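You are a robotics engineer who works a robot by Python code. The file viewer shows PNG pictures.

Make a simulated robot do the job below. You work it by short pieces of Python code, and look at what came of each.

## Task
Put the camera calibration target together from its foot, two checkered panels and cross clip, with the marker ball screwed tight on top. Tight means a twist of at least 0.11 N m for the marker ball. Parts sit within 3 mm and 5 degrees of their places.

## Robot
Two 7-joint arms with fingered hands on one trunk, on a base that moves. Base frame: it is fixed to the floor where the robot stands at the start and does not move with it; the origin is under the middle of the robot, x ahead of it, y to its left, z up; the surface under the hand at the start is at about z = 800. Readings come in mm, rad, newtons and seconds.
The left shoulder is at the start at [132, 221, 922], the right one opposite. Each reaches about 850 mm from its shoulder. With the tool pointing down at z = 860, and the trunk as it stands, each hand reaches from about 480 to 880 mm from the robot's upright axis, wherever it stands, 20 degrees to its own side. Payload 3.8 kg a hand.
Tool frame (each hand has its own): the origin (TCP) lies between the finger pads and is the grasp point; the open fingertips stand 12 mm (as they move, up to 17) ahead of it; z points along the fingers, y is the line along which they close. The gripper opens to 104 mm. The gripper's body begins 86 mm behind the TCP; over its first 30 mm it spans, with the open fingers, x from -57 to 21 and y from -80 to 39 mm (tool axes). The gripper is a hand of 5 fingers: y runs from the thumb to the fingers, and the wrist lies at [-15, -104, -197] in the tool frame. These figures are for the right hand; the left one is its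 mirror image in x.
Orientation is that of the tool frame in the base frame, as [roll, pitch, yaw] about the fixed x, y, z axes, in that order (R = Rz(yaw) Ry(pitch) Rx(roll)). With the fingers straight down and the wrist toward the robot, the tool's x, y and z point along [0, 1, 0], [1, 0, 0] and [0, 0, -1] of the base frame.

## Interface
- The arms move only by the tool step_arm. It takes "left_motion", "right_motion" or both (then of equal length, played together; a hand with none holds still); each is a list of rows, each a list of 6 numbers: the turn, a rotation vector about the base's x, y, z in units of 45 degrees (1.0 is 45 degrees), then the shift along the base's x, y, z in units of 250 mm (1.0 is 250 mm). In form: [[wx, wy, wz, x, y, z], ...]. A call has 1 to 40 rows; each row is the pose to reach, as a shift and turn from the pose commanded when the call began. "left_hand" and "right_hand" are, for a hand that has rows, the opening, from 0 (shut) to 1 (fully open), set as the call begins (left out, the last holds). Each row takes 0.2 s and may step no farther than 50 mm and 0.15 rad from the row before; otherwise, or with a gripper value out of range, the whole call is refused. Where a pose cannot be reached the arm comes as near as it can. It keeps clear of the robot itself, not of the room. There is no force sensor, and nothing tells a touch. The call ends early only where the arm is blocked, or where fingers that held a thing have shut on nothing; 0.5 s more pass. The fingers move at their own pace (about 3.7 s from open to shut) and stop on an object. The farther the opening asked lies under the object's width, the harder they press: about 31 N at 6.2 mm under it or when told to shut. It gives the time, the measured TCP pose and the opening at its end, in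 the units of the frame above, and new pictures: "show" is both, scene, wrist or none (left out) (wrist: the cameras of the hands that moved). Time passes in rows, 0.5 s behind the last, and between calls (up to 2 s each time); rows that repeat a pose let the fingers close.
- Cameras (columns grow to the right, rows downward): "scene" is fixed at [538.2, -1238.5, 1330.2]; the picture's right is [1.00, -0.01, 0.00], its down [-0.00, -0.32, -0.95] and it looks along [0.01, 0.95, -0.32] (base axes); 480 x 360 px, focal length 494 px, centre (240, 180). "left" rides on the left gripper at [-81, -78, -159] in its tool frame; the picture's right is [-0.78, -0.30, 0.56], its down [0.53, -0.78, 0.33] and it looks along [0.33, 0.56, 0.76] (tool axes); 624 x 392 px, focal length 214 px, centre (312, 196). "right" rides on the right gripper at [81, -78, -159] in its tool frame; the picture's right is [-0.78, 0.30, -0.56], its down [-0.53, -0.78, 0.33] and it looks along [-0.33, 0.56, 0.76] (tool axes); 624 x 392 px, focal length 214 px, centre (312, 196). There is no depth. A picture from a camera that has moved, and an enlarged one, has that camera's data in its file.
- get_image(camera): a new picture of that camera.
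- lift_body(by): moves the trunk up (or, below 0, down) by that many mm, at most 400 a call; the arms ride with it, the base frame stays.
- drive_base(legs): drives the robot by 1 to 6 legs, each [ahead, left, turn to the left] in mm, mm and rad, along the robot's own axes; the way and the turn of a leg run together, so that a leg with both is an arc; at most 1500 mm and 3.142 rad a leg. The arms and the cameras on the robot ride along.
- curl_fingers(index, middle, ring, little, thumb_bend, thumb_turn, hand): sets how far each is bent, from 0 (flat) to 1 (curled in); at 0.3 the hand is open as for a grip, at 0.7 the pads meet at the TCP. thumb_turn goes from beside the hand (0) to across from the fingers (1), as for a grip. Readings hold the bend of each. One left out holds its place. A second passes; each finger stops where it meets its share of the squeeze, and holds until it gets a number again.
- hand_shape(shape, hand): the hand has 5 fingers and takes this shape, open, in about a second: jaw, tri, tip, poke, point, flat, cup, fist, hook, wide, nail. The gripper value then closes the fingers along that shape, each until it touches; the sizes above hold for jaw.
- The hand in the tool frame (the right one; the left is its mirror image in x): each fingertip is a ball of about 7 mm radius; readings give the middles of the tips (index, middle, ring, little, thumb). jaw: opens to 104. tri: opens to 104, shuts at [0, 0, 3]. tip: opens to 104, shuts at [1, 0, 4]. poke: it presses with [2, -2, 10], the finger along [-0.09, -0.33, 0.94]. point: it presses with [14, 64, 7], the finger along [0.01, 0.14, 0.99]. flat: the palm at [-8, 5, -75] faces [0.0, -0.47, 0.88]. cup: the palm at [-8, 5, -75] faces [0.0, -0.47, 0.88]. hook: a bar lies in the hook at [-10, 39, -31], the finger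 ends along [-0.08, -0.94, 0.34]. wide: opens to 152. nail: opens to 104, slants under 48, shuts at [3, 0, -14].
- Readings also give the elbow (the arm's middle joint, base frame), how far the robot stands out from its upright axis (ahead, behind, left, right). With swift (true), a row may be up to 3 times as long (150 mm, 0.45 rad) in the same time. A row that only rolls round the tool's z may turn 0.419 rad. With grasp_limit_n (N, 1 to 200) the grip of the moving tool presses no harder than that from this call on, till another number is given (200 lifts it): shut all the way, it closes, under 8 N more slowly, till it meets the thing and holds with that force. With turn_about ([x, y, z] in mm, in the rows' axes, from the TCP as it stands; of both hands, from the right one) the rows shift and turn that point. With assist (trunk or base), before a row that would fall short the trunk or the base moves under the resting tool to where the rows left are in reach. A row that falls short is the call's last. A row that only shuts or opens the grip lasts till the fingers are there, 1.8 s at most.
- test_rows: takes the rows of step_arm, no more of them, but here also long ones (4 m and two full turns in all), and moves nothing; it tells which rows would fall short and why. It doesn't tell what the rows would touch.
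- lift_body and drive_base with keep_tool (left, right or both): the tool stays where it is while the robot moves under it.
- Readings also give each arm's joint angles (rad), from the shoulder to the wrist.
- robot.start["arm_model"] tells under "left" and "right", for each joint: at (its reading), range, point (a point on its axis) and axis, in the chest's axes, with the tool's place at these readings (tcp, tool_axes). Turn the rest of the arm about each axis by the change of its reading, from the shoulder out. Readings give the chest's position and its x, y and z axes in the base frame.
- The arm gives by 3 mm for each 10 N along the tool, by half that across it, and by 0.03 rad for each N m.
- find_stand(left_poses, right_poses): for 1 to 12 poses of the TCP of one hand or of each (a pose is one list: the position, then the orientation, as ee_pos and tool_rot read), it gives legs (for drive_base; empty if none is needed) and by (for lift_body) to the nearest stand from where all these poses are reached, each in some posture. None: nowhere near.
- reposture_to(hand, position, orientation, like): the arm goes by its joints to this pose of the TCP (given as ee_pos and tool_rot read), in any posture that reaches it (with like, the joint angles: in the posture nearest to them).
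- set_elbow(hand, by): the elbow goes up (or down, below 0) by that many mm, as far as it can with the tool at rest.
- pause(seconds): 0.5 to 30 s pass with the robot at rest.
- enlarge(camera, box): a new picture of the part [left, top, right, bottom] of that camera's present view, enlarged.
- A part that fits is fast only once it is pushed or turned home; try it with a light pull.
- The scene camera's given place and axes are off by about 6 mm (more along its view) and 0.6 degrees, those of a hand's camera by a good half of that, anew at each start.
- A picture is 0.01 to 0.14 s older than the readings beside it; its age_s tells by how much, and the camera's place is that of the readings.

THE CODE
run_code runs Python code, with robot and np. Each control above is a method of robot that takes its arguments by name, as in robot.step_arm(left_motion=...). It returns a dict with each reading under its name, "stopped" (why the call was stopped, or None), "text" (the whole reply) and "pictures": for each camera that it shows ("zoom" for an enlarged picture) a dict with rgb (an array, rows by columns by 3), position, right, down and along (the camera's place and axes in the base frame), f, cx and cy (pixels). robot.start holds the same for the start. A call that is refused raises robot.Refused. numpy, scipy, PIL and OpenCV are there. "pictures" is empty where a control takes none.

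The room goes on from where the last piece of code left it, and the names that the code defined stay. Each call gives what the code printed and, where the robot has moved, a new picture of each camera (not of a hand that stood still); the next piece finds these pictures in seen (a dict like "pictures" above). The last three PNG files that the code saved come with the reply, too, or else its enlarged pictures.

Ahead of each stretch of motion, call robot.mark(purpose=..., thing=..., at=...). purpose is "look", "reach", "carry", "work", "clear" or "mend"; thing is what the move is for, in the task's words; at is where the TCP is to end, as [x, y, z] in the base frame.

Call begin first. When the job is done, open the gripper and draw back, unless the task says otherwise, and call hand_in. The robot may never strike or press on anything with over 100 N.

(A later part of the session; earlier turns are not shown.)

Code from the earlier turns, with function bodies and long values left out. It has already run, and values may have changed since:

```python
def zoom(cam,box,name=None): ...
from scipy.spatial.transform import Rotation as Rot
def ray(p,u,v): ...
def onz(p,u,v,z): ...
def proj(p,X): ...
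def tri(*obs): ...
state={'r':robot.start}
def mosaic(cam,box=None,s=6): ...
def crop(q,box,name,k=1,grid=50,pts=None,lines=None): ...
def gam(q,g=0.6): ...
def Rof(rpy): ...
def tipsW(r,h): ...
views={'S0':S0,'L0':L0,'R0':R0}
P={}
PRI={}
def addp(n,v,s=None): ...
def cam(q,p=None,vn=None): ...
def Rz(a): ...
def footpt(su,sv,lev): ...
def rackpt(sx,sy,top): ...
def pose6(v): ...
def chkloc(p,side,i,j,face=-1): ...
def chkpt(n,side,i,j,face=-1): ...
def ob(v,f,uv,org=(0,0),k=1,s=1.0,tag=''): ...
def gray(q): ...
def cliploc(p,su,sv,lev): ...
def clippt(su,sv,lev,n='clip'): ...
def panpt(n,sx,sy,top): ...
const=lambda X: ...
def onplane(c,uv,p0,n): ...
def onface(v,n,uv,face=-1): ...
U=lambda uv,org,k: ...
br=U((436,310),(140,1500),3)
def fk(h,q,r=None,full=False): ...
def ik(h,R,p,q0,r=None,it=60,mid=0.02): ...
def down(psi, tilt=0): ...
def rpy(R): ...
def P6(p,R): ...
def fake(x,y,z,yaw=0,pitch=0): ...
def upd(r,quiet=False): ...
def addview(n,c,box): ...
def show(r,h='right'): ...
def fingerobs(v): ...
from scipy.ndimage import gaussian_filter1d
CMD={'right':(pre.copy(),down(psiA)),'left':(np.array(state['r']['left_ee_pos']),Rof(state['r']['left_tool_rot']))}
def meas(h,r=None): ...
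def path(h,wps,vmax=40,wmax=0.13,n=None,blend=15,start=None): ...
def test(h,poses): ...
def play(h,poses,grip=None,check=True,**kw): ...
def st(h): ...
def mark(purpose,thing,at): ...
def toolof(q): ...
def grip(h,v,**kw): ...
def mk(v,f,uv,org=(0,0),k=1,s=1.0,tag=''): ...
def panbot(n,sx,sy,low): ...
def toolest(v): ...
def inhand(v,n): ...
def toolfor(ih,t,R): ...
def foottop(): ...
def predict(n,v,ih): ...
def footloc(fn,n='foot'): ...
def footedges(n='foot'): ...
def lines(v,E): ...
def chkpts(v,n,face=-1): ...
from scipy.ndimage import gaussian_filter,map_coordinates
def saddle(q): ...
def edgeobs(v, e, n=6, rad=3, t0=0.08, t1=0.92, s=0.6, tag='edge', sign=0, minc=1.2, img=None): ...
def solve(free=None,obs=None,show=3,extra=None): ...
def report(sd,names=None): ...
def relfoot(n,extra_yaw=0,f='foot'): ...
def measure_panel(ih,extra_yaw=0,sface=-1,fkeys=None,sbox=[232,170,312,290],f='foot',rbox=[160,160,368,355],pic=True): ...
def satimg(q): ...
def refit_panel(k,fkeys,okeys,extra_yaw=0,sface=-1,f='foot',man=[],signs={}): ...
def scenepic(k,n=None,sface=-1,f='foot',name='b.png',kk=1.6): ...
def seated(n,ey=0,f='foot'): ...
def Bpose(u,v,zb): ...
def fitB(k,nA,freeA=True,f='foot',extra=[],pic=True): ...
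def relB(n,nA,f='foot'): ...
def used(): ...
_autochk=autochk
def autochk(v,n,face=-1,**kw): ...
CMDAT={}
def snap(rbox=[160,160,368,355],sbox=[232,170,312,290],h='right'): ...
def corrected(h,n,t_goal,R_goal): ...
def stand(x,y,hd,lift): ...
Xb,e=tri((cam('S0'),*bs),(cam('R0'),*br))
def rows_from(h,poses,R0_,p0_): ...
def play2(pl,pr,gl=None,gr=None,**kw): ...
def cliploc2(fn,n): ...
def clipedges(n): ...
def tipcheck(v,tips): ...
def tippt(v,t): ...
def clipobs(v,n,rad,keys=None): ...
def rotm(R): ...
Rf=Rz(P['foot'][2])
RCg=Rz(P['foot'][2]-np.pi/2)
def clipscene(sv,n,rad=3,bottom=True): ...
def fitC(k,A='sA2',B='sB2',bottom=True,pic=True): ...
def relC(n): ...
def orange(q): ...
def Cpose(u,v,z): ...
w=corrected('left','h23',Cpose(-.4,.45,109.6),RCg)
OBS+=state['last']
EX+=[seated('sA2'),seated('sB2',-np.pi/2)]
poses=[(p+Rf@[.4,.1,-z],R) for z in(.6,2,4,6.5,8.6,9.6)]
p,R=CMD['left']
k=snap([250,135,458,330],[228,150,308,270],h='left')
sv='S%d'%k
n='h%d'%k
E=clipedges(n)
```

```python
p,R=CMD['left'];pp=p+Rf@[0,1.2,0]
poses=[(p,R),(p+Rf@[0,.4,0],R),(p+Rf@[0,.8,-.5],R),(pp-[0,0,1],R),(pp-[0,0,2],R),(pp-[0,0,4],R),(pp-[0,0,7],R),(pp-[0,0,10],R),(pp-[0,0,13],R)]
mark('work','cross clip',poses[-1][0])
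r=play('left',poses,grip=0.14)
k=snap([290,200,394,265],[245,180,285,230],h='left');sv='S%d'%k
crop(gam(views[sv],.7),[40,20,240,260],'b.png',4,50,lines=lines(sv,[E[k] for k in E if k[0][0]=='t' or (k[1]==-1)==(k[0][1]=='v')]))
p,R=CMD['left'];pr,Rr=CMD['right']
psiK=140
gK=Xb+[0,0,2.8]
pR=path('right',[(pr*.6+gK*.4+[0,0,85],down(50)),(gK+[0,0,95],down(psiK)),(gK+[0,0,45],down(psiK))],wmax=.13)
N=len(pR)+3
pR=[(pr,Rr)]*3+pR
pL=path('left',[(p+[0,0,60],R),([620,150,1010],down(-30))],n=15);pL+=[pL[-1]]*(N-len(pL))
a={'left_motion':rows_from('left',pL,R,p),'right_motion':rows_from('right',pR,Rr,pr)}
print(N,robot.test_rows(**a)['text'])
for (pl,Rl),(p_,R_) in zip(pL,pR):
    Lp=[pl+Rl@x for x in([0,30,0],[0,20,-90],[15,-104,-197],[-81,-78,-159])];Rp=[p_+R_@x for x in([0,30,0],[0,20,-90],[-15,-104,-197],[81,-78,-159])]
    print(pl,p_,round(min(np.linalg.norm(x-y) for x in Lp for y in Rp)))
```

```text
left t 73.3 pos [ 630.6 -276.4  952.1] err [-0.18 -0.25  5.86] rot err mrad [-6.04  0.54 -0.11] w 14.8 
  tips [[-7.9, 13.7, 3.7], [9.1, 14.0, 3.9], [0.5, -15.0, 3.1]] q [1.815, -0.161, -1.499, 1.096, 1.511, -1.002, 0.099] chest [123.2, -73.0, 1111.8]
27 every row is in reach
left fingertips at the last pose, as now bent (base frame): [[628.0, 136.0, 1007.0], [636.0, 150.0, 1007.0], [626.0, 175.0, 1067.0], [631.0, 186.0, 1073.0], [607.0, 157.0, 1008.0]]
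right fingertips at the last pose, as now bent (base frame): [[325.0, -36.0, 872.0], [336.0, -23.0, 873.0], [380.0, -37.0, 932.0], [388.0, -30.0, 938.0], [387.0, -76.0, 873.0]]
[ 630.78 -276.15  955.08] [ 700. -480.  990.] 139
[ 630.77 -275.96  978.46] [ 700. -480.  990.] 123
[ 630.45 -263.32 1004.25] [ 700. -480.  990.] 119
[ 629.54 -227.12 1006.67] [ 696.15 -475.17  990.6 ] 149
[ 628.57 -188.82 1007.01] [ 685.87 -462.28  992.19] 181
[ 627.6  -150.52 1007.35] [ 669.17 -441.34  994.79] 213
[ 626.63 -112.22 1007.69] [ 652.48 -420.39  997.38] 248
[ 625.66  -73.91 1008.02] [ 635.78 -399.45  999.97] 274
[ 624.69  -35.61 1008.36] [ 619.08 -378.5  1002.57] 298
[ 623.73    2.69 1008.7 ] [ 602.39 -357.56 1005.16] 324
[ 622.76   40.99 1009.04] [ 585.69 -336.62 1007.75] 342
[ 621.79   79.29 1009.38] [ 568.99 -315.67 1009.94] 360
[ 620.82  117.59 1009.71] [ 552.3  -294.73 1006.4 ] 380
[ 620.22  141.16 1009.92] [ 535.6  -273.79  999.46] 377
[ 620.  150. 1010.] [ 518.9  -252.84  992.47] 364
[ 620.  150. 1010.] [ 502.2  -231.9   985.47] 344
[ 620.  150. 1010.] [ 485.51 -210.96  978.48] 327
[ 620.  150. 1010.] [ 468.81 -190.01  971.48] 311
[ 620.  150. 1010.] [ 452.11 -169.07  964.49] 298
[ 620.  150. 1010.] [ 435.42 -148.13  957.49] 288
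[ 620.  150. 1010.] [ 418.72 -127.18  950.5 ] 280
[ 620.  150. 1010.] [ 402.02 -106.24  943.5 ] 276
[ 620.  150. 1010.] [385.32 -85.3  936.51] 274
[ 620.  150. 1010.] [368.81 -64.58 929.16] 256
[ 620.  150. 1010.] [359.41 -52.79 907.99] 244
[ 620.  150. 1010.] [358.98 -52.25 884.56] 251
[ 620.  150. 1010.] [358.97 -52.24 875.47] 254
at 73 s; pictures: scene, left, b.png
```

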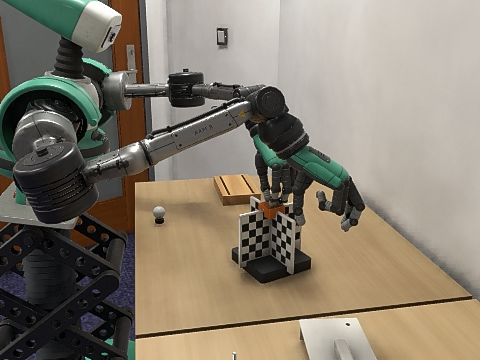

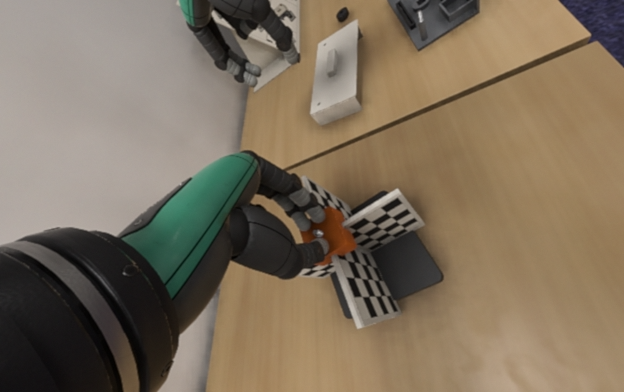

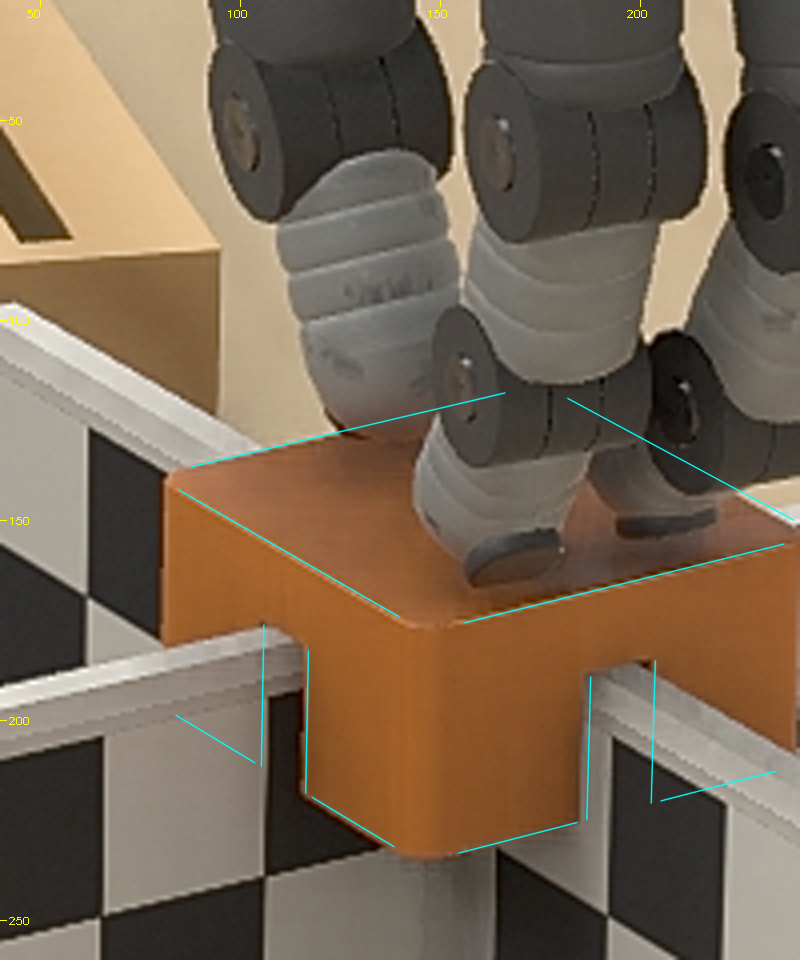

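```python
mark('reach','marker ball',gK)
r=play2(pL,pR)
k=snap([260,170,364,300],[135,170,215,230]);rv,sv='R%d'%k,'S%d'%k
addp('ball',np.r_[Xb,0,0]);addp('balld',[16,27.8,12,9.7],[.3,.6,.3,.5])
def ballaxis(p,n): return Rot.from_rotvec([p[n][3],p[n][4],0]).as_matrix()
def balloutline(v,n):
    c=cam(v);X=P[n][:3];rb,hc,rc,hh=P['balld'];d=X-c['position'];D=np.linalg.norm(d);d/=D
    e1=np.cross(d,[0,0,1]);e1/=np.linalg.norm(e1);e2=np.cross(d,e1);a=np.linspace(0,2*np.pi,49)[:,None];L=[]
    R=ballaxis(P,n)
    for ring in(X+rb/np.sqrt(1-(rb/D)**2)*(np.cos(a)*e1+np.sin(a)*e2),X-R[:,2]*hc+rc*(np.cos(a)*R[:,0]+np.sin(a)*R[:,1]),X-R[:,2]*(hc-hh)+rc*(np.cos(a)*R[:,0]+np.sin(a)*R[:,1])):
        u=proj(c,ring);L+=list(zip(u[:-1:2],u[1::2]))
    return L
crop(gam(views[rv],.7),[0,0,624,780],'a.png',1.3,50,lines=balloutline(rv,'ball'),pts=tipcheck(rv,r['right_fingertips']))
crop(gam(views[sv],.7),[0,0,300,360],'b.png',3,50,lines=balloutline(sv,'ball'),pts=proj(cam(sv),tipsW(r,'right')))
addview('SC','scene',[228,180,308,300])
crop(gam(views['SC'],.7),[160,70,380,270],'c.png',4.5,50)
```

```text
left t 79.3 pos [ 619.4  150.  1010.5] err [-0.6  0.   0.5] rot err mrad [-2.67 -2.61 -2.2 ] w 14.5 
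  tips [[-9.1, 14.3, 4.4], [9.1, 14.0, 3.9], [0.5, -15.0, 3.1]] q [1.923, 1.056, -1.466, 1.878, 1.588, -1.145, 0.223] chest [125.0, -72.6, 1112.3]
right t 79.3 pos [358.4 -52.1 874.6] err [-0.57  0.14 -0.87] rot err mrad [1.02 1.22 1.93] w 57.1 
  tips [[8.7, 36.3, 3.8], [-7.6, 35.9, 3.4], [0.0, -37.7, 3.0]] q [1.229, 0.677, -1.182, 2.264, 1.758, -1.419, -0.84] chest [125.0, -72.6, 1112.3]
at 79 s; pictures: scene, right, left, a.png, b.png, c.png
```

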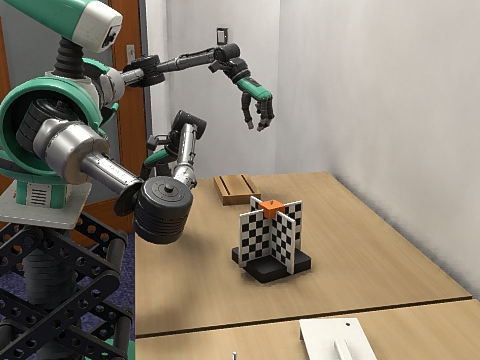

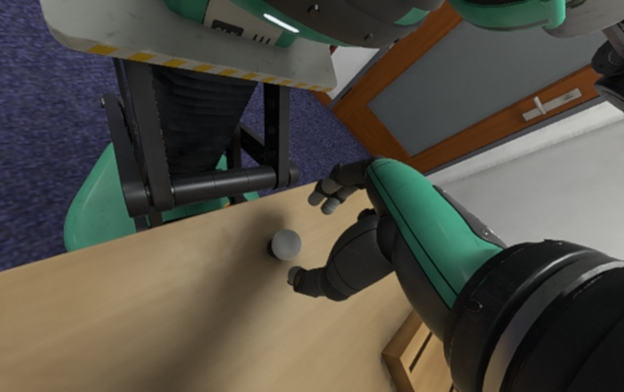

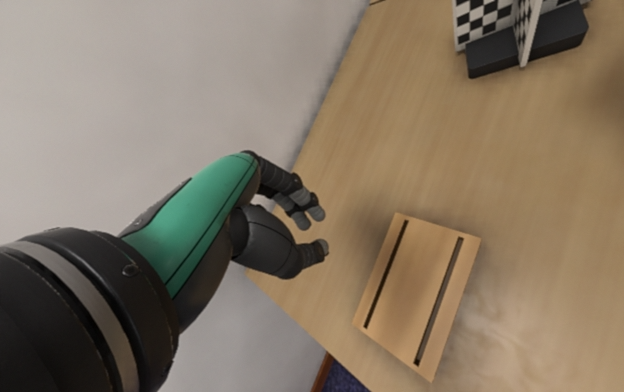

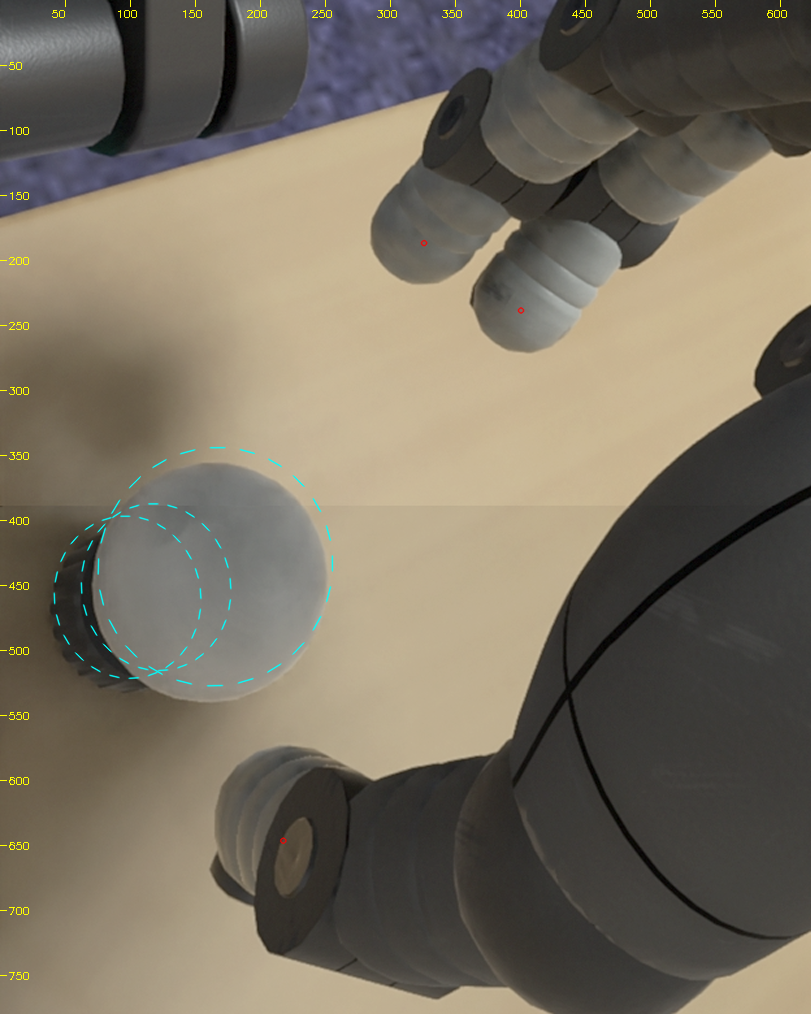

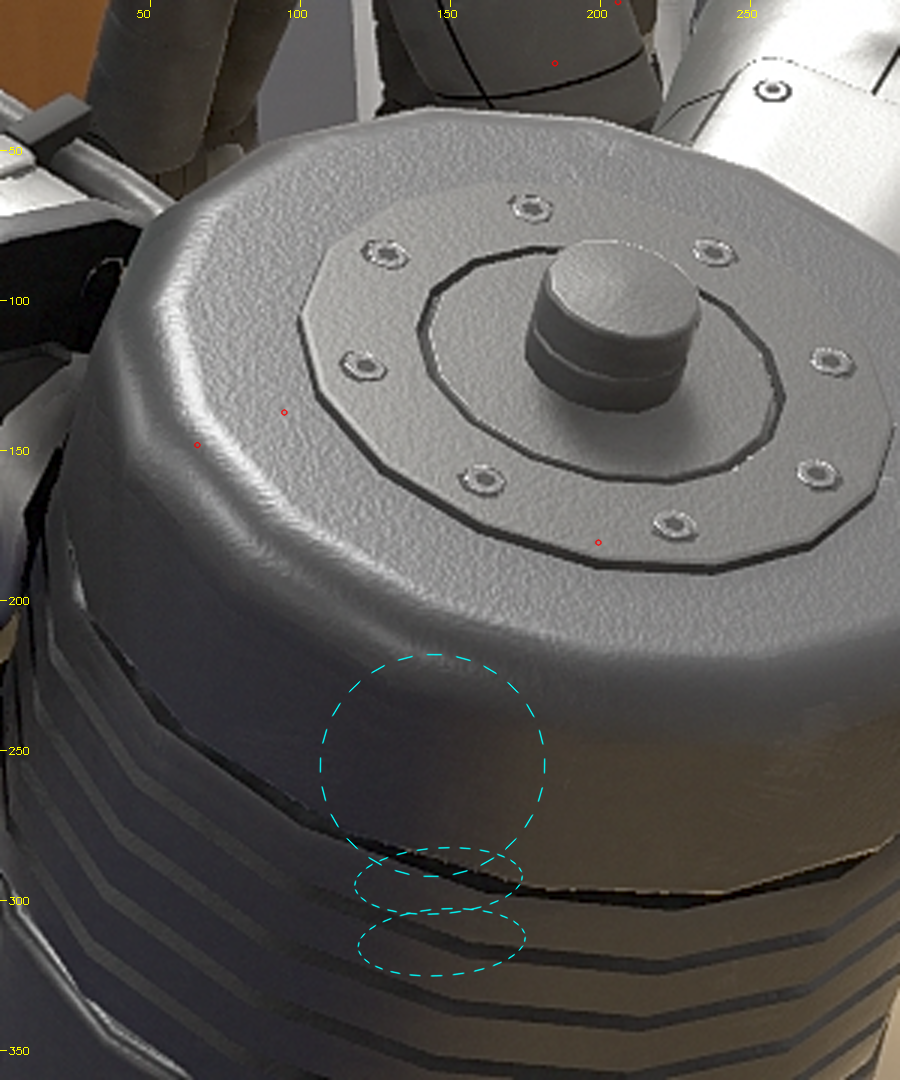

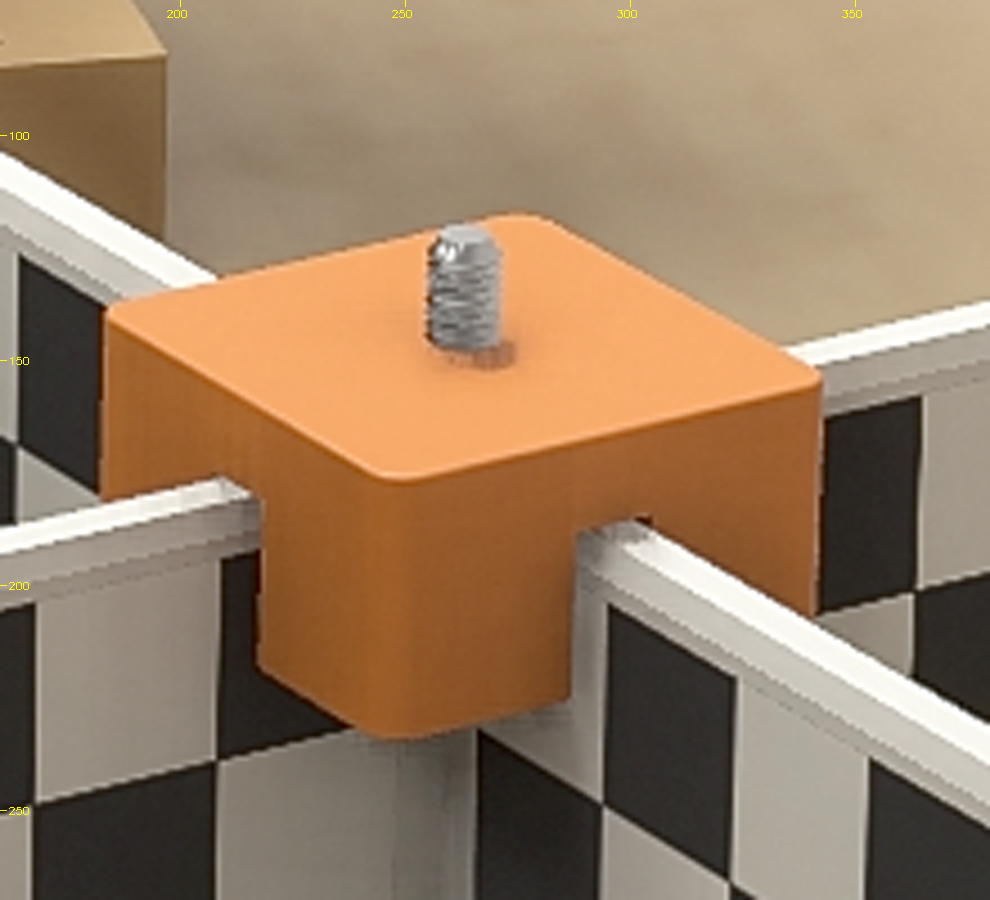

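```python
def raw(f): f.raw=True;return f
def sphres(n):
    @raw
    def f(p,c,uv):
        o,d=ray(c,*uv);X=p[n][:3]-o;D=np.linalg.norm(X)
        return (np.linalg.norm(np.cross(X,d))-p['balld'][0])/D*c['f']
    return f
def sphobs(v,n,angs,rad=4,s=.7,img=None,minc=1.5):
    q=views[v];c=cam(v);X=P[n][:3];rb=P['balld'][0];d=X-c['position'];D=np.linalg.norm(d);d/=D
    e1=c['right']-d*(d@c['right']);e1/=np.linalg.norm(e1);e2=np.cross(d,e1);C=proj(c,X);out=[]
    im=(255*(q['rgb']/255.)**.7) if img is None else img[...,None]
    for a in np.radians(angs):
        m=proj(c,X+rb*(np.cos(a)*e1+np.sin(a)*e2));nr=(m-C)/np.linalg.norm(m-C);t=np.array([-nr[1],nr[0]])
        ks=np.arange(-rad-3,rad+3.01,.25);G=m+ks[:,None,None]*nr+np.linspace(-2.5,2.5,5)[None,:,None]*t
        pr=np.stack([map_coordinates(im[...,j],[G[...,1]-.5,G[...,0]-.5],order=1).mean(1) for j in range(im.shape[2])],1)
        dv=np.sqrt((gaussian_filter1d(pr,3,order=1,axis=0)**2).mean(1))*4;dv[:12]=0;dv[-12:]=0;i=dv.argmax()
        if dv[i]<minc or i<=12 or i>=len(ks)-13: continue
        out.append((v,sphres(n),m+ks[i]*nr,s,'sph%d'%np.degrees(a)))
    return out
oS=sphobs('S0','ball',range(150,391,15),rad=3)
solve(['ball','balld'],oS+[('R0',lambda p:p['ball'][:3],br,3,'')],extra=[lambda p:p['ball'][3:]*1e3]);print(P['ball'],P['balld'])
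P['b28']=P['ball'].copy()
for rad in(18,3):
    o=sphobs('R28','b28',range(0,360,15),rad=rad);solve(['b28'],o,extra=[lambda p:p['b28'][3:]*1e3,lambda p:(p['b28'][2]-828.3)/.7],show=0)
pt,Rt=toolest('R28');print(P['b28'],pt,Rt.T@(P['b28'][:3]-pt))
d=P['b28'][:3]-pt;p,R=CMD['right']
gK=np.r_[p[:2]+0.85*d[:2],828.2+3.2];print(gK)
mark('reach','marker ball',gK)
r=play('right',path('right',[(gK,R)],n=5),grip=0.48)
k=snap([260,170,364,300],[135,170,145,180]);rv='R%d'%k
P['b29']=P['b28'].copy()
for rad in(14,3):
    o=sphobs(rv,'b29',list(range(120,280,12))+[340,350,0,10],rad=rad);solve(['b29'],o,extra=[lambda p:p['b29'][3:]*1e3,lambda p:(p['b29'][2]-828.3)/.7],show=0)
pt,Rt=toolest(rv);print(P['b29'],pt,Rt.T@(P['b29'][:3]-pt))
crop(gam(views[rv],.7),[0,0,624,780],'a.png',1.3,50,lines=balloutline(rv,'b29'),pts=tipcheck(rv,r['right_fingertips']))
```

```text
rms 0.17 n 18
[359.19 -52.4  827.84   0.     0.  ] [15.86 27.8  12.    9.7 ]
rms 0.69 n 24
rms 0.55 n 24
[360.94 -54.06 828.27   0.     0.  ] [361.42 -52.45 874.08] [ 1.67 -0.83 45.81]
[358.56 -53.61 831.4 ]
right t 80.6 pos [358.6 -52.5 829.8] err [ 0.04  1.11 -1.6 ] rot err mrad [2.31 2.75 1.93] w 48.5 
  tips [[7.7, 31.5, 4.6], [-9.1, 32.0, 3.9], [0.1, -32.5, 3.8]] q [1.15, 0.698, -1.246, 2.238, 1.662, -1.37, -0.916] chest [125.1, -72.6, 1112.3]
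rms 0.32 n 18
rms 0.31 n 18
[361.27 -55.43 828.65   0.     0.  ] [361.95 -54.87 829.91] [0.87 0.16 1.25]
at 81 s; pictures: scene, right, a.png
```

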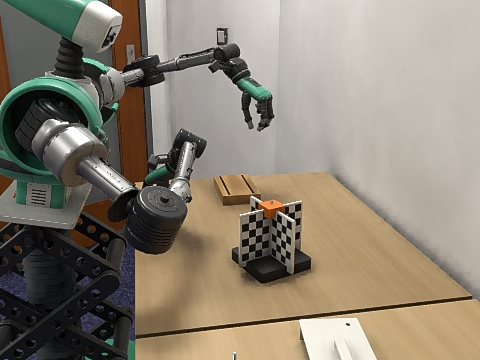

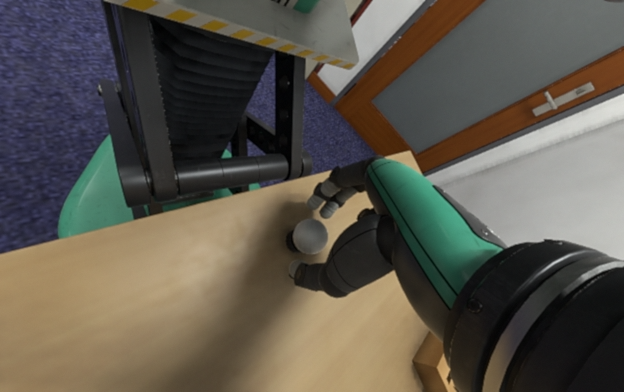

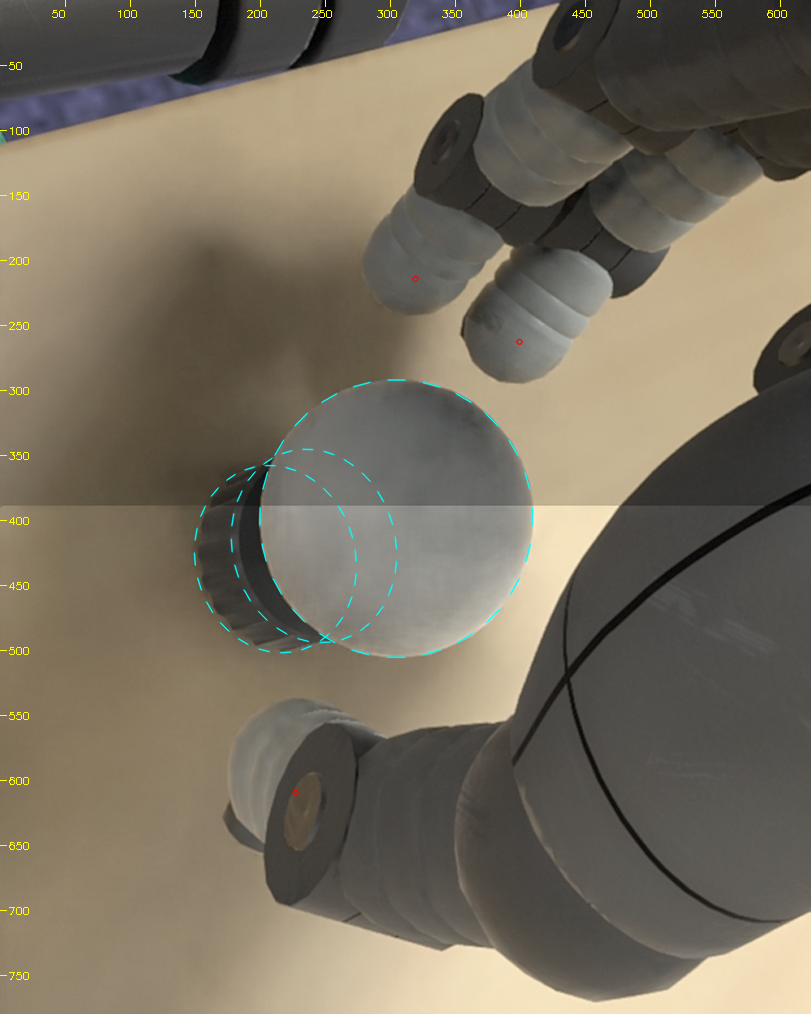

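```python
p,R=CMD['right']
r=play('right',[(p+[0,0,1.1]+R@[.4,0,0],R)]*6,grip=0,grasp_limit_n=12)
def collres(n,lev):
    @raw
    def f(p,c,uv):
        R=ballaxis(p,n);rb,hc,rc,hh=p['balld'];C=p[n][:3]-R[:,2]*(hc-hh*lev)
        X=onplane(c,uv,C,R[:,2])-C;a=np.arctan2(X@R[:,1],X@R[:,0])
        A,B=proj(c,[C+rc*(np.cos(a+e)*R[:,0]+np.sin(a+e)*R[:,1]) for e in(-.01,.01)]);d=(B-A)/np.linalg.norm(B-A)
        return (A-uv)@np.array([-d[1],d[0]])
    return f
def collobs(v,n,lev,angs,rad=3,s=.8,minc=1.,sign=0):
    c=cam(v);R=ballaxis(P,n);rb,hc,rc,hh=P['balld'];C=P[n][:3]-R[:,2]*(hc-hh*lev);d=c['position']-C;a0=np.arctan2(d@R[:,1],d@R[:,0]);out=[]
    for a in a0+np.radians(angs):
        e=tuple(const(C+rc/np.cos(.15)*(np.cos(a+x)*R[:,0]+np.sin(a+x)*R[:,1])) for x in(-.15,.15))
        for o in edgeobs(v,e,n=1,t0=.5,t1=1.2,rad=rad,minc=minc,sign=sign): out.append((v,collres(n,lev),o[2],s,'coll'))
    return out
k=snap([260,190,364,255],[135,170,145,180]);rv='R%d'%k
addview(rv,'right',[260,205,364,270])
P['b30']=P['b29'].copy()
HA=list(range(135,250,10))+[345,355,5,15]
for rad in(14,3):
    o=sphobs(rv,'b30',HA,rad=rad);solve(['b30'],o,extra=[lambda p:p['b30'][3:]*1e3,lambda p:(p['b30'][2]-828.5)/1.],show=0)
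pt,Rt=toolest(rv);print(P['b30'],pt,Rt.T@(P['b30'][:3]-pt))
crop(gam(views[rv],.7),[100,0,500,390],'a.png',2.3,50,lines=balloutline(rv,'b30'),pts=tipcheck(rv,r['right_fingertips']))
```

```text
right t 82.3 pos [359.  -53.9 831.7] err [ 0.7   0.01 -0.8 ] rot err mrad [2.31 2.75 1.93] w 25.6 
  tips [[8.6, 19.0, 4.9], [-8.7, 19.2, 4.1], [1.0, -21.5, 2.7]] q [1.152, 0.702, -1.243, 2.243, 1.665, -1.372, -0.913] chest [125.1, -72.7, 1112.3]
rms 0.38 n 16
rms 0.34 n 16
[361.11 -55.15 829.9    0.     0.  ] [361.35 -55.05 832.66] [0.24 0.11 2.77]
at 82 s; pictures: scene, right, a.png
```

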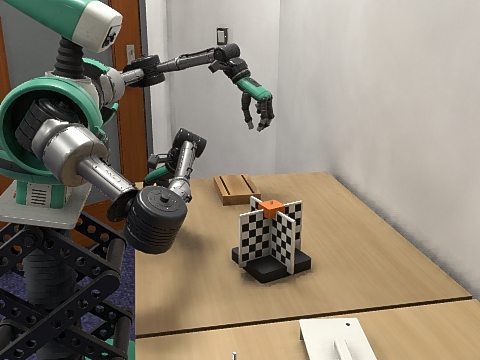

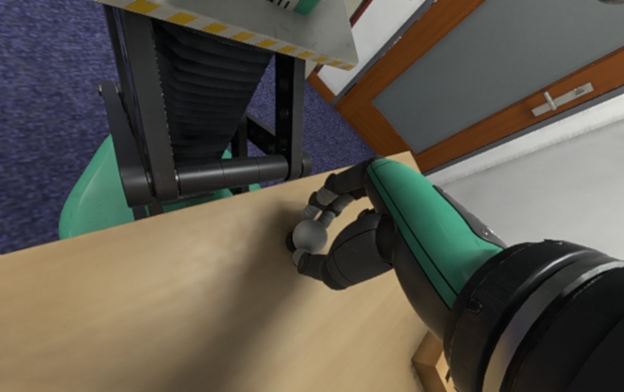

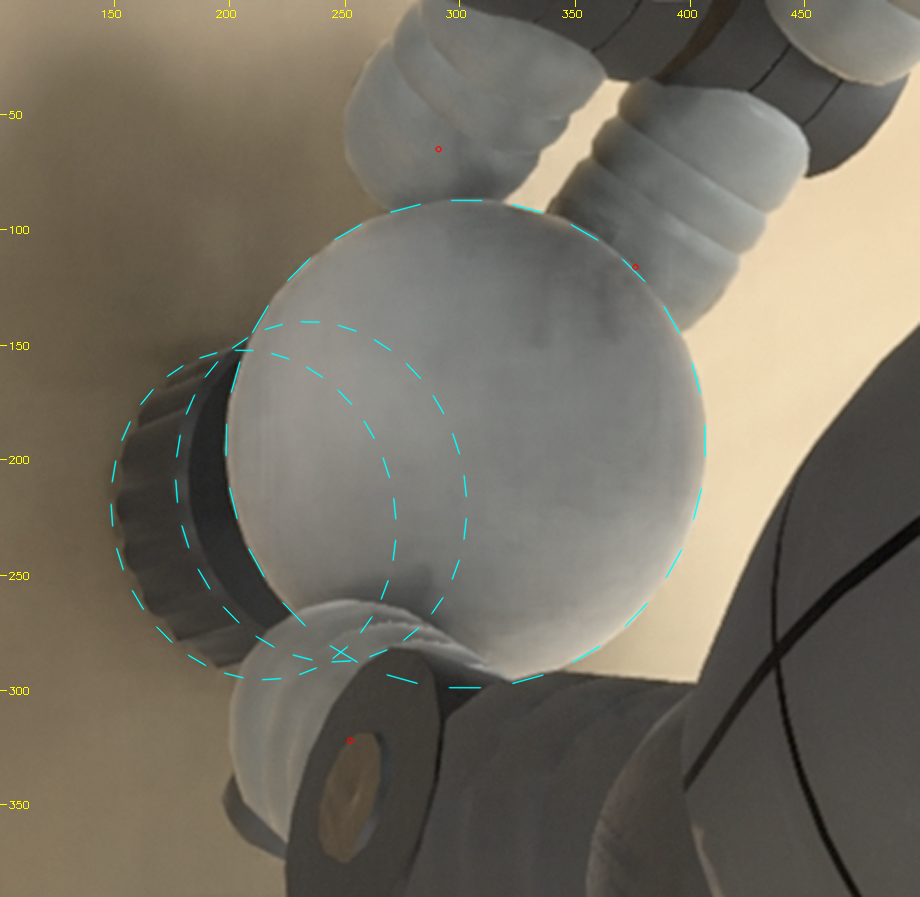

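```python
P['cs']=P['h26'].copy();E=clipedges('cs');o=[]
for k_ in(('tu',1),('tv',-1)): o+=edgeobs('SC',E[k_],n=6,rad=3,s=.5)
for k_ in(('tu',-1),('tv',1)): o+=edgeobs('SC',E[k_],n=5,rad=3,s=.5,img=orange(views['SC']),t1=.7)
o+=[mk('SC',clippt(0,0,'S','cs'),(466,234),(160,70),4.5,.7)]
P['sA4']=P['sA3'].copy();P['sB4']=P['sB3'].copy()
os_=_autochk('SC','sA4',-1,win=4,maxd=4,sides=(-1,))+_autochk('SC','sB4',1,win=4,maxd=4,sides=(-1,))
solve(['cs'],o,extra=[lambda p:p['cs'][3:5]/.001,lambda p:(Rf.T@(p['cs'][:3]-foottop())-[-.9,.2,94.6])/[.3,.25,.3]]);relC('cs')
stud=clippt(0,0,'S','cs')(P);print(stud)
p,R=CMD['right'];pS=stud+[0,0,30.6]
for psi0 in(140,160,180,200):
    poses=[(p+[20,-15,150],R),(pS+[0,0,20],down(psi0)),(pS,down(psi0))]
    psis=list(range(psi0-20,-170,-20));poses+=[(pS,down(x)) for x in psis]
    print(psi0,psis[-6:],len(poses),test('right',poses))
```

```text
rms 0.4 n 23
clip bottom centre (u,v,z) [-1.1   0.29 94.6 ] rot [-0.13 -0.15  4.96]
[ 630.33 -277.03  948.39]
140 [-60, -80, -100, -120, -140, -160] 18 right hand would fall short: row 18 (row 18: joint 3, 7 at its end (1 is at the shoulder); short by 1.0 mm and 0.332 rad; another posture of the arm reaches the last pose; with assist the robot looks for a place from which the rows are in reach)
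160 [-60, -80, -100, -120, -140, -160] 19 right hand would fall short: row 19 (row 19: joint 3, 7 at its end (1 is at the shoulder); short by 1.0 mm and 0.332 rad; another posture of the arm reaches the last pose; with assist the robot looks for a place from which the rows are in reach)
180 [-60, -80, -100, -120, -140, -160] 20 right hand would fall short: row 20 (row 20: joint 3, 7 at its end (1 is at the shoulder); short by 1.0 mm and 0.332 rad; another posture of the arm reaches the last pose; with assist the robot looks for a place from which the rows are in reach)
200 [-60, -80, -100, -120, -140, -160] 21 right hand would fall short: row 21 (row 21: joint 3, 7 at its end (1 is at the shoulder); short by 1.0 mm and 0.332 rad; another posture of the arm reaches the last pose; with assist the robot looks for a place from which the rows are in reach)
at 82 s; pictures: scene
```

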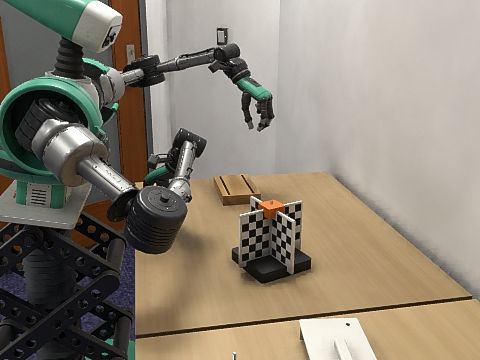

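```python
ihK=np.array([0.24,0.11,2.8]);psi=170
R1=down(psi);pS=stud+[0,0,27.8]-R1@ihK
poses=path('right',[(p+[5,-4,60],R),(pS+[-75,60,40],down(162)),(pS+[0,0,36],R1),(pS+[0,0,5],R1)],vmax=34,blend=14)
print(np.array([x[0] for x in poses]))
mark('carry','marker ball',pS)
r=play('right',poses)
def ballsnap(ih=None):
    k=snap([130,130,338,325],[228,170,308,290]);rv,sv,n='R%d'%k,'S%d'%k,'h%d'%k
    addview('B%d'%k,'right',[260,205,364,270]);P.pop('v_B%d'%k);PRI.pop('v_B%d'%k)
    # paste the ball's own tile so that no seam crosses it
    views[rv]['rgb'][(205-130)*6:(270-130)*6,(260-130)*6:]=views['B%d'%k]['rgb'][:,:(338-260)*6]
    pt,Rt=toolest(rv);P[n]=np.r_[pt+Rt@(ihK if ih is None else ih),0,0];return k
k=ballsnap();rv,sv,n='R%d'%k,'S%d'%k,'h%d'%k
def faces(v,n):
    R,t=pose6(P[n]);x=R.T@(cam(v)['position']-t);return int(np.sign(x[0])),int(np.sign(x[1])),x
crop(gam(views[rv],.7),[0,0,1248,1170],'a.png',.9,100,lines=balloutline(rv,n),pts=chkpts(rv,'sA4',faces(rv,'sA4')[0])+chkpts(rv,'sB4',faces(rv,'sB4')[0]))
crop(gam(views[sv],.7),[150,0,380,260],'b.png',4,50,lines=balloutline(sv,n))
```

```text
[[ 358.91  -54.4   839.79]
 [ 360.55  -55.72  859.23]
 [ 366.08  -60.22  888.25]
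 [ 384.06  -75.08  906.09]
 [ 405.87  -93.11  920.52]
 [ 427.72 -111.18  934.9 ]
 [ 449.57 -129.24  949.28]
 [ 471.42 -147.31  963.66]
 [ 493.27 -165.38  978.05]
 [ 515.11 -183.44  992.43]
 [ 536.98 -201.52 1006.74]
 [ 559.59 -220.04 1017.06]
 [ 584.07 -239.69 1017.46]
 [ 608.77 -259.45 1016.02]
 [ 627.52 -274.45 1007.26]
 [ 630.28 -276.66  991.09]
 [ 630.48 -276.82  983.99]]
right t 86.2 pos [ 631.2 -276.1  983.7] err [ 0.72  0.72 -0.29] rot err mrad [-0.45 -2.55 -1.67] w 24.3 
  tips [[8.6, 18.0, 4.7], [-8.7, 19.2, 4.1], [0.3, -21.4, 2.8]] q [2.208, 0.632, -2.133, 1.15, 2.435, -1.967, -2.396] chest [123.4, -72.8, 1113.5]
at 86 s; pictures: scene, right, a.png, b.png
```

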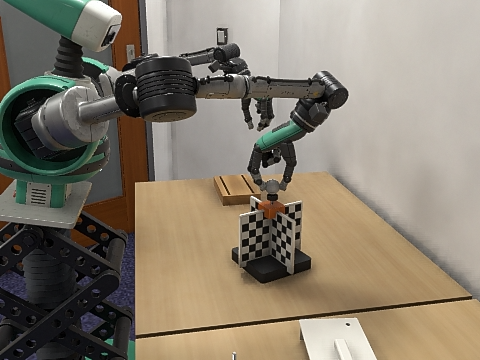

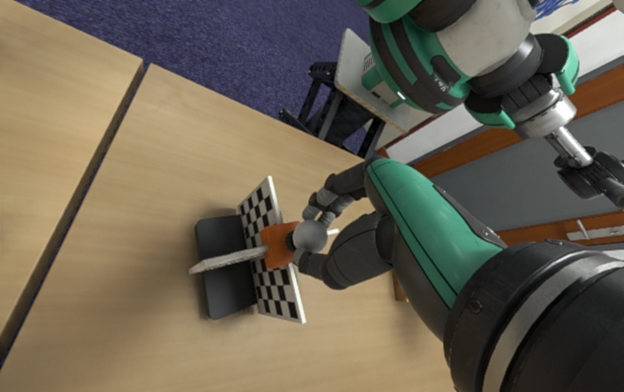

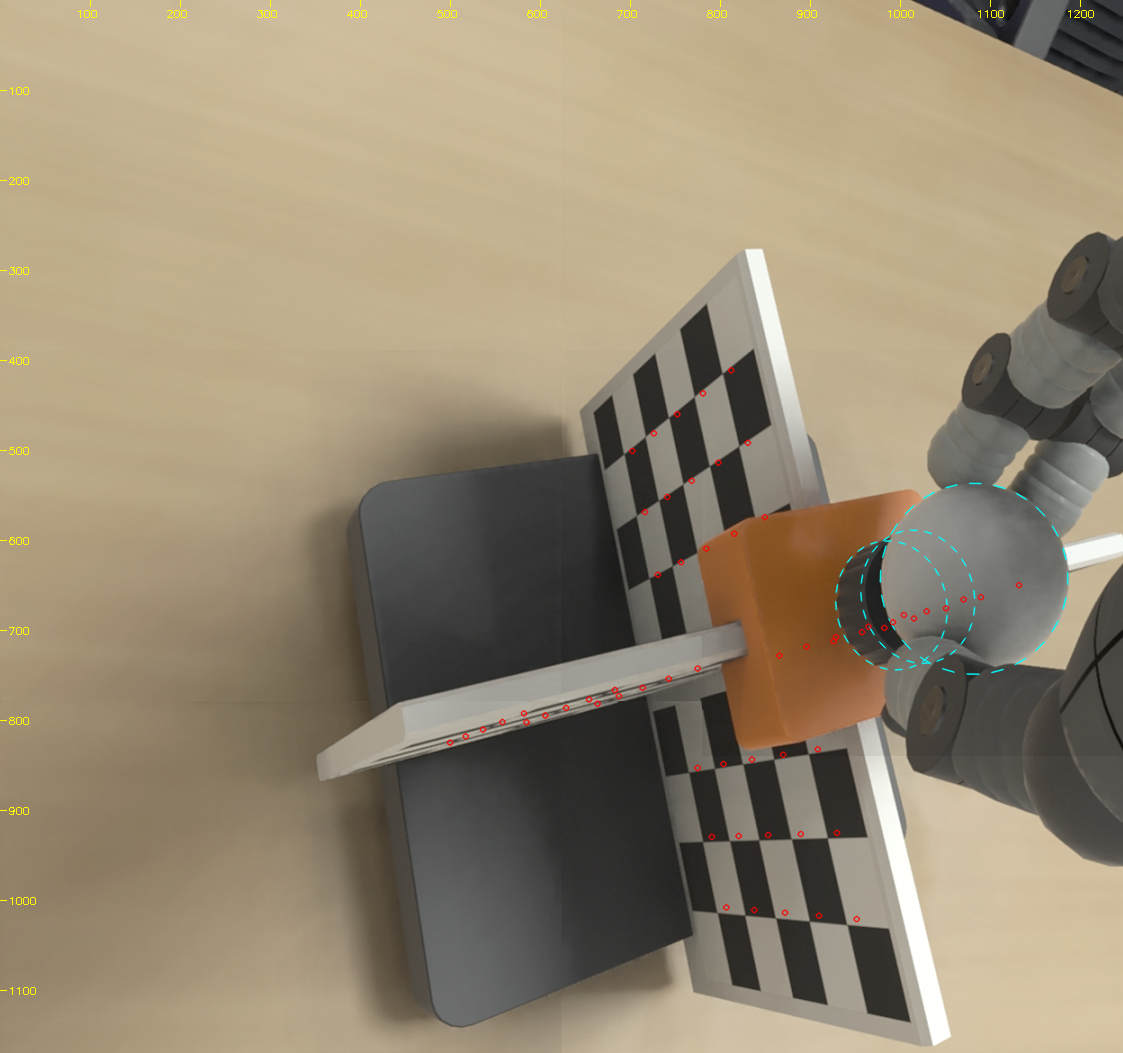

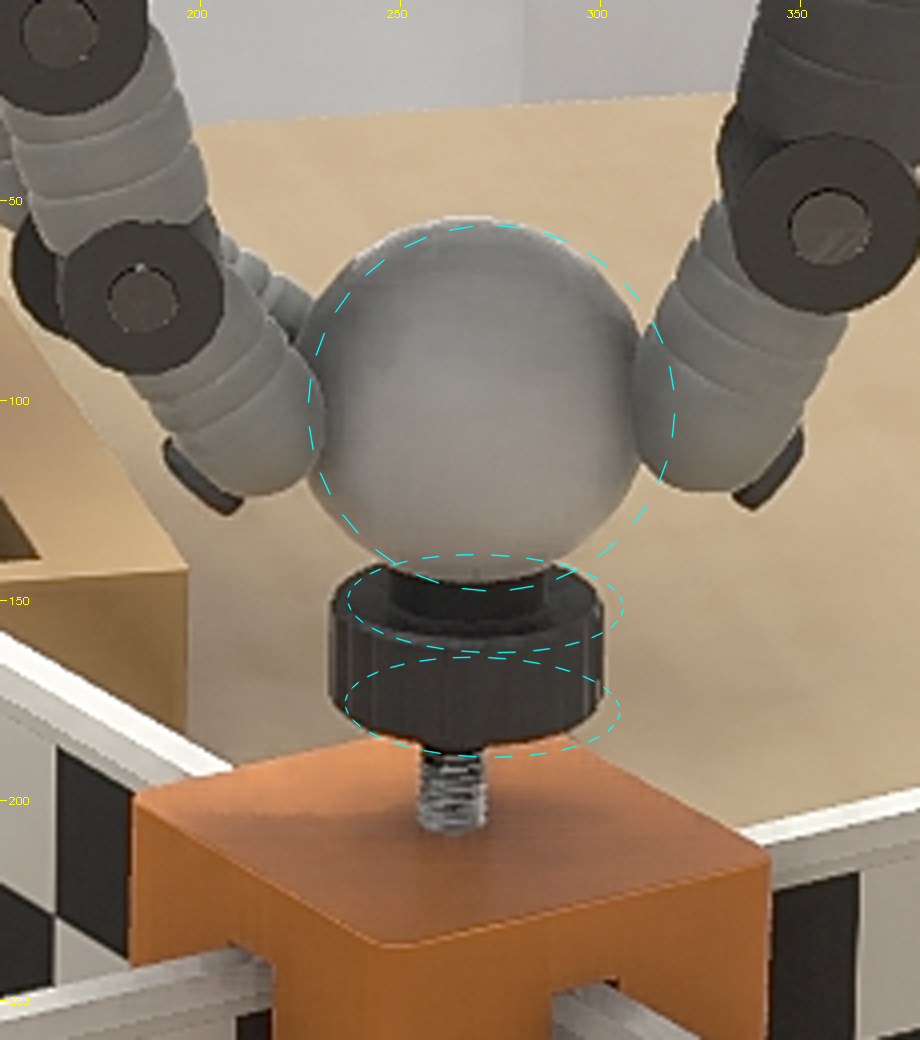

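```python
oc=collobs('S0','ball',0,range(-70,71,14),rad=2)+collobs('R29','b29',0,range(-60,61,12),rad=4)
o29=sphobs('R29','b29',list(range(120,280,12))+[340,350,0,10],rad=3)
solve(['balld','ball','b29'],oS+oc+o29,extra=[lambda p:p['ball'][3:]*1e3,lambda p:p['b29'][3:]*1e3,lambda p:(p['ball'][2]-p['balld'][1]-800.7)/.3,lambda p:(p['b29'][2]-p['balld'][1]-800.7)/1]);print(P['balld'])
def relK(n):
    R=ballaxis(P,n);b=P[n][:3]-R[:,2]*P['balld'][1]
    print('ball centre - stud',P[n][:3]-stud,'collar bottom - stud top',b-stud,'lean mrad',P[n][3:]*1000)
def viewfit(rv,A='sA4',B='sB4',mds=(14,4)):
    P['v_'+rv]=np.zeros(6);PRI['v_'+rv]=(np.zeros(6),np.array([1.5,1.5,1.5,.003,.003,.003]))
    for md in mds:
        ol=[]
        for a,b in((A,B),(B,A)):
            fc,sd_,x=faces(rv,a)
            if abs(x[0])>40: ol+=[o for o in _autochk(rv,a,fc,maxd=md,sides=(-1,1) if abs(x[1])<25 else (sd_,))]
        solve(['v_'+rv],ol,show=3 if md<5 else 0)
    return ol
def fitK(k,sang=(40,50,130,140,220,235,250,270,290,305,320),pic=True):
    rv,sv,n='R%d'%k,'S%d'%k,'h%d'%k
    ol=viewfit(rv);pt,Rt=toolest(rv);P[n]=np.r_[pt+Rt@ihK,0,0]
    for rad in(7,2.5):
        o=sphobs(rv,n,HA+[275,320,330,25,40],rad=rad)+sphobs(sv,n,sang,rad=min(rad,5),s=.5,minc=1)
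        solve([n],o,extra=[lambda p:p[n][3:]/.05],show=0)
    for rad in(5,2.5):
        oc=collobs(rv,n,0,range(-60,41,10),rad=rad)+collobs(sv,n,0,[-75,-65,-55,-45,-35,-25,25,35,45,55,65,75],rad=min(rad,3),s=.5)
        solve([n],o+oc,extra=[lambda p:p[n][3:]/.05],show=3 if rad<3 else 0)
    relK(n);print('in hand',Rt.T@(P[n][:3]-pt),'tool',pt,'cmd',CMDAT[n][0])
    if pic:
        crop(gam(views[rv],.7),[750,450,1248,900],'a.png',1.8,100,lines=balloutline(rv,n),pts=[x[2] for x in o+oc if x[0]==rv])
        crop(gam(views[sv],.7),[150,20,380,280],'b.png',4,50,lines=balloutline(sv,n),pts=[x[2] for x in o+oc if x[0]==sv])
    return n
n=fitK(k)
```

```text
rms 0.24 n 55
[15.9  27.71 11.62  9.7 ]
rms 0.08 n 24
rms 0.08 n 24
rms 1.16 n 32
rms 0.65 n 31
rms 0.64 n 54
rms 0.63 n 54
ball centre - stud [ 0.97  1.72 30.46] collar bottom - stud top [1.06 1.33 2.75] lean mrad [-13.86  -3.09]
in hand [-0.25  0.51  3.49] tool [ 631.76 -275.67  982.35] cmd [ 630.48 -276.82  983.99]
at 86 s; pictures: a.png, b.png
```

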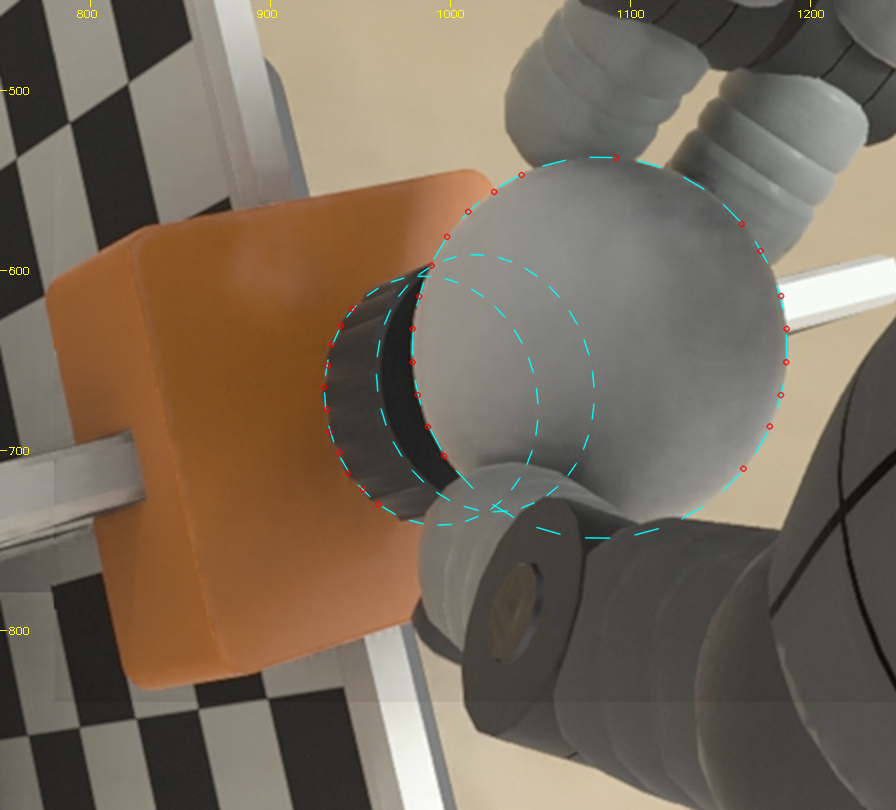

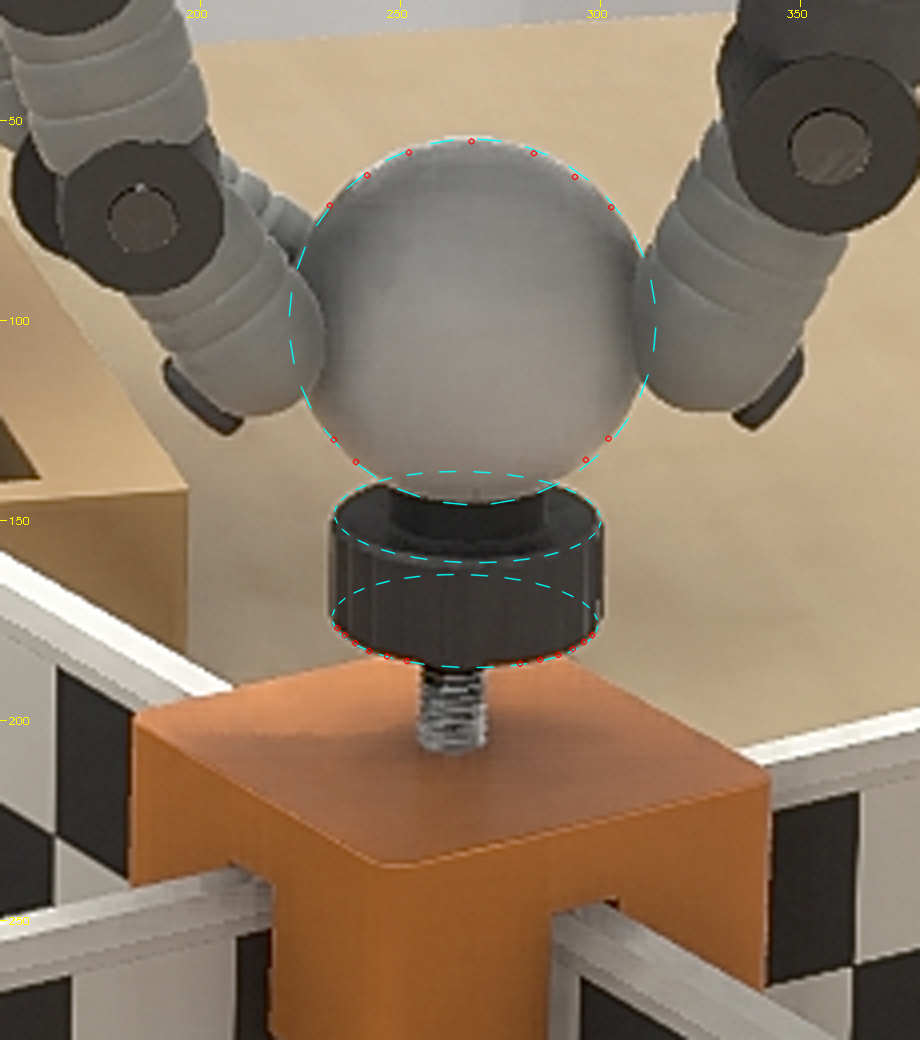

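```python
ihK=np.array([-0.2,0.45,3.45])
p,R=CMD['right'];p1=p+[-1.0,-1.5,0]
poses=[(p1-[0,0,z],R) for z in(.5,1.3,2.6,4,5.5)]
r=play('right',poses)
k=ballsnap();n=fitK(k)
```

```text
right t 87.5 pos [ 630.  -278.7  978.1] err [ 0.52 -0.38 -0.39] rot err mrad [-0.45 -2.55 -1.67] w 24.3 
  tips [[8.6, 18.0, 4.7], [-8.7, 19.2, 4.1], [0.3, -21.4, 2.8]] q [2.201, 0.641, -2.131, 1.159, 2.426, -1.96, -2.398] chest [123.7, -72.8, 1113.4]
rms 0.08 n 23
rms 0.08 n 23
rms 1.15 n 32
rms 0.78 n 32
rms 0.73 n 55
rms 0.71 n 55
ball centre - stud [ 0.53 -0.1  25.48] collar bottom - stud top [ 0.59 -0.41 -2.23] lean mrad [-11.38  -2.37]
in hand [-0.33  0.38  3.59] tool [ 631.16 -277.53  977.46] cmd [ 629.48 -278.32  978.49]
at 88 s; pictures: scene, right, a.png, b.png
```

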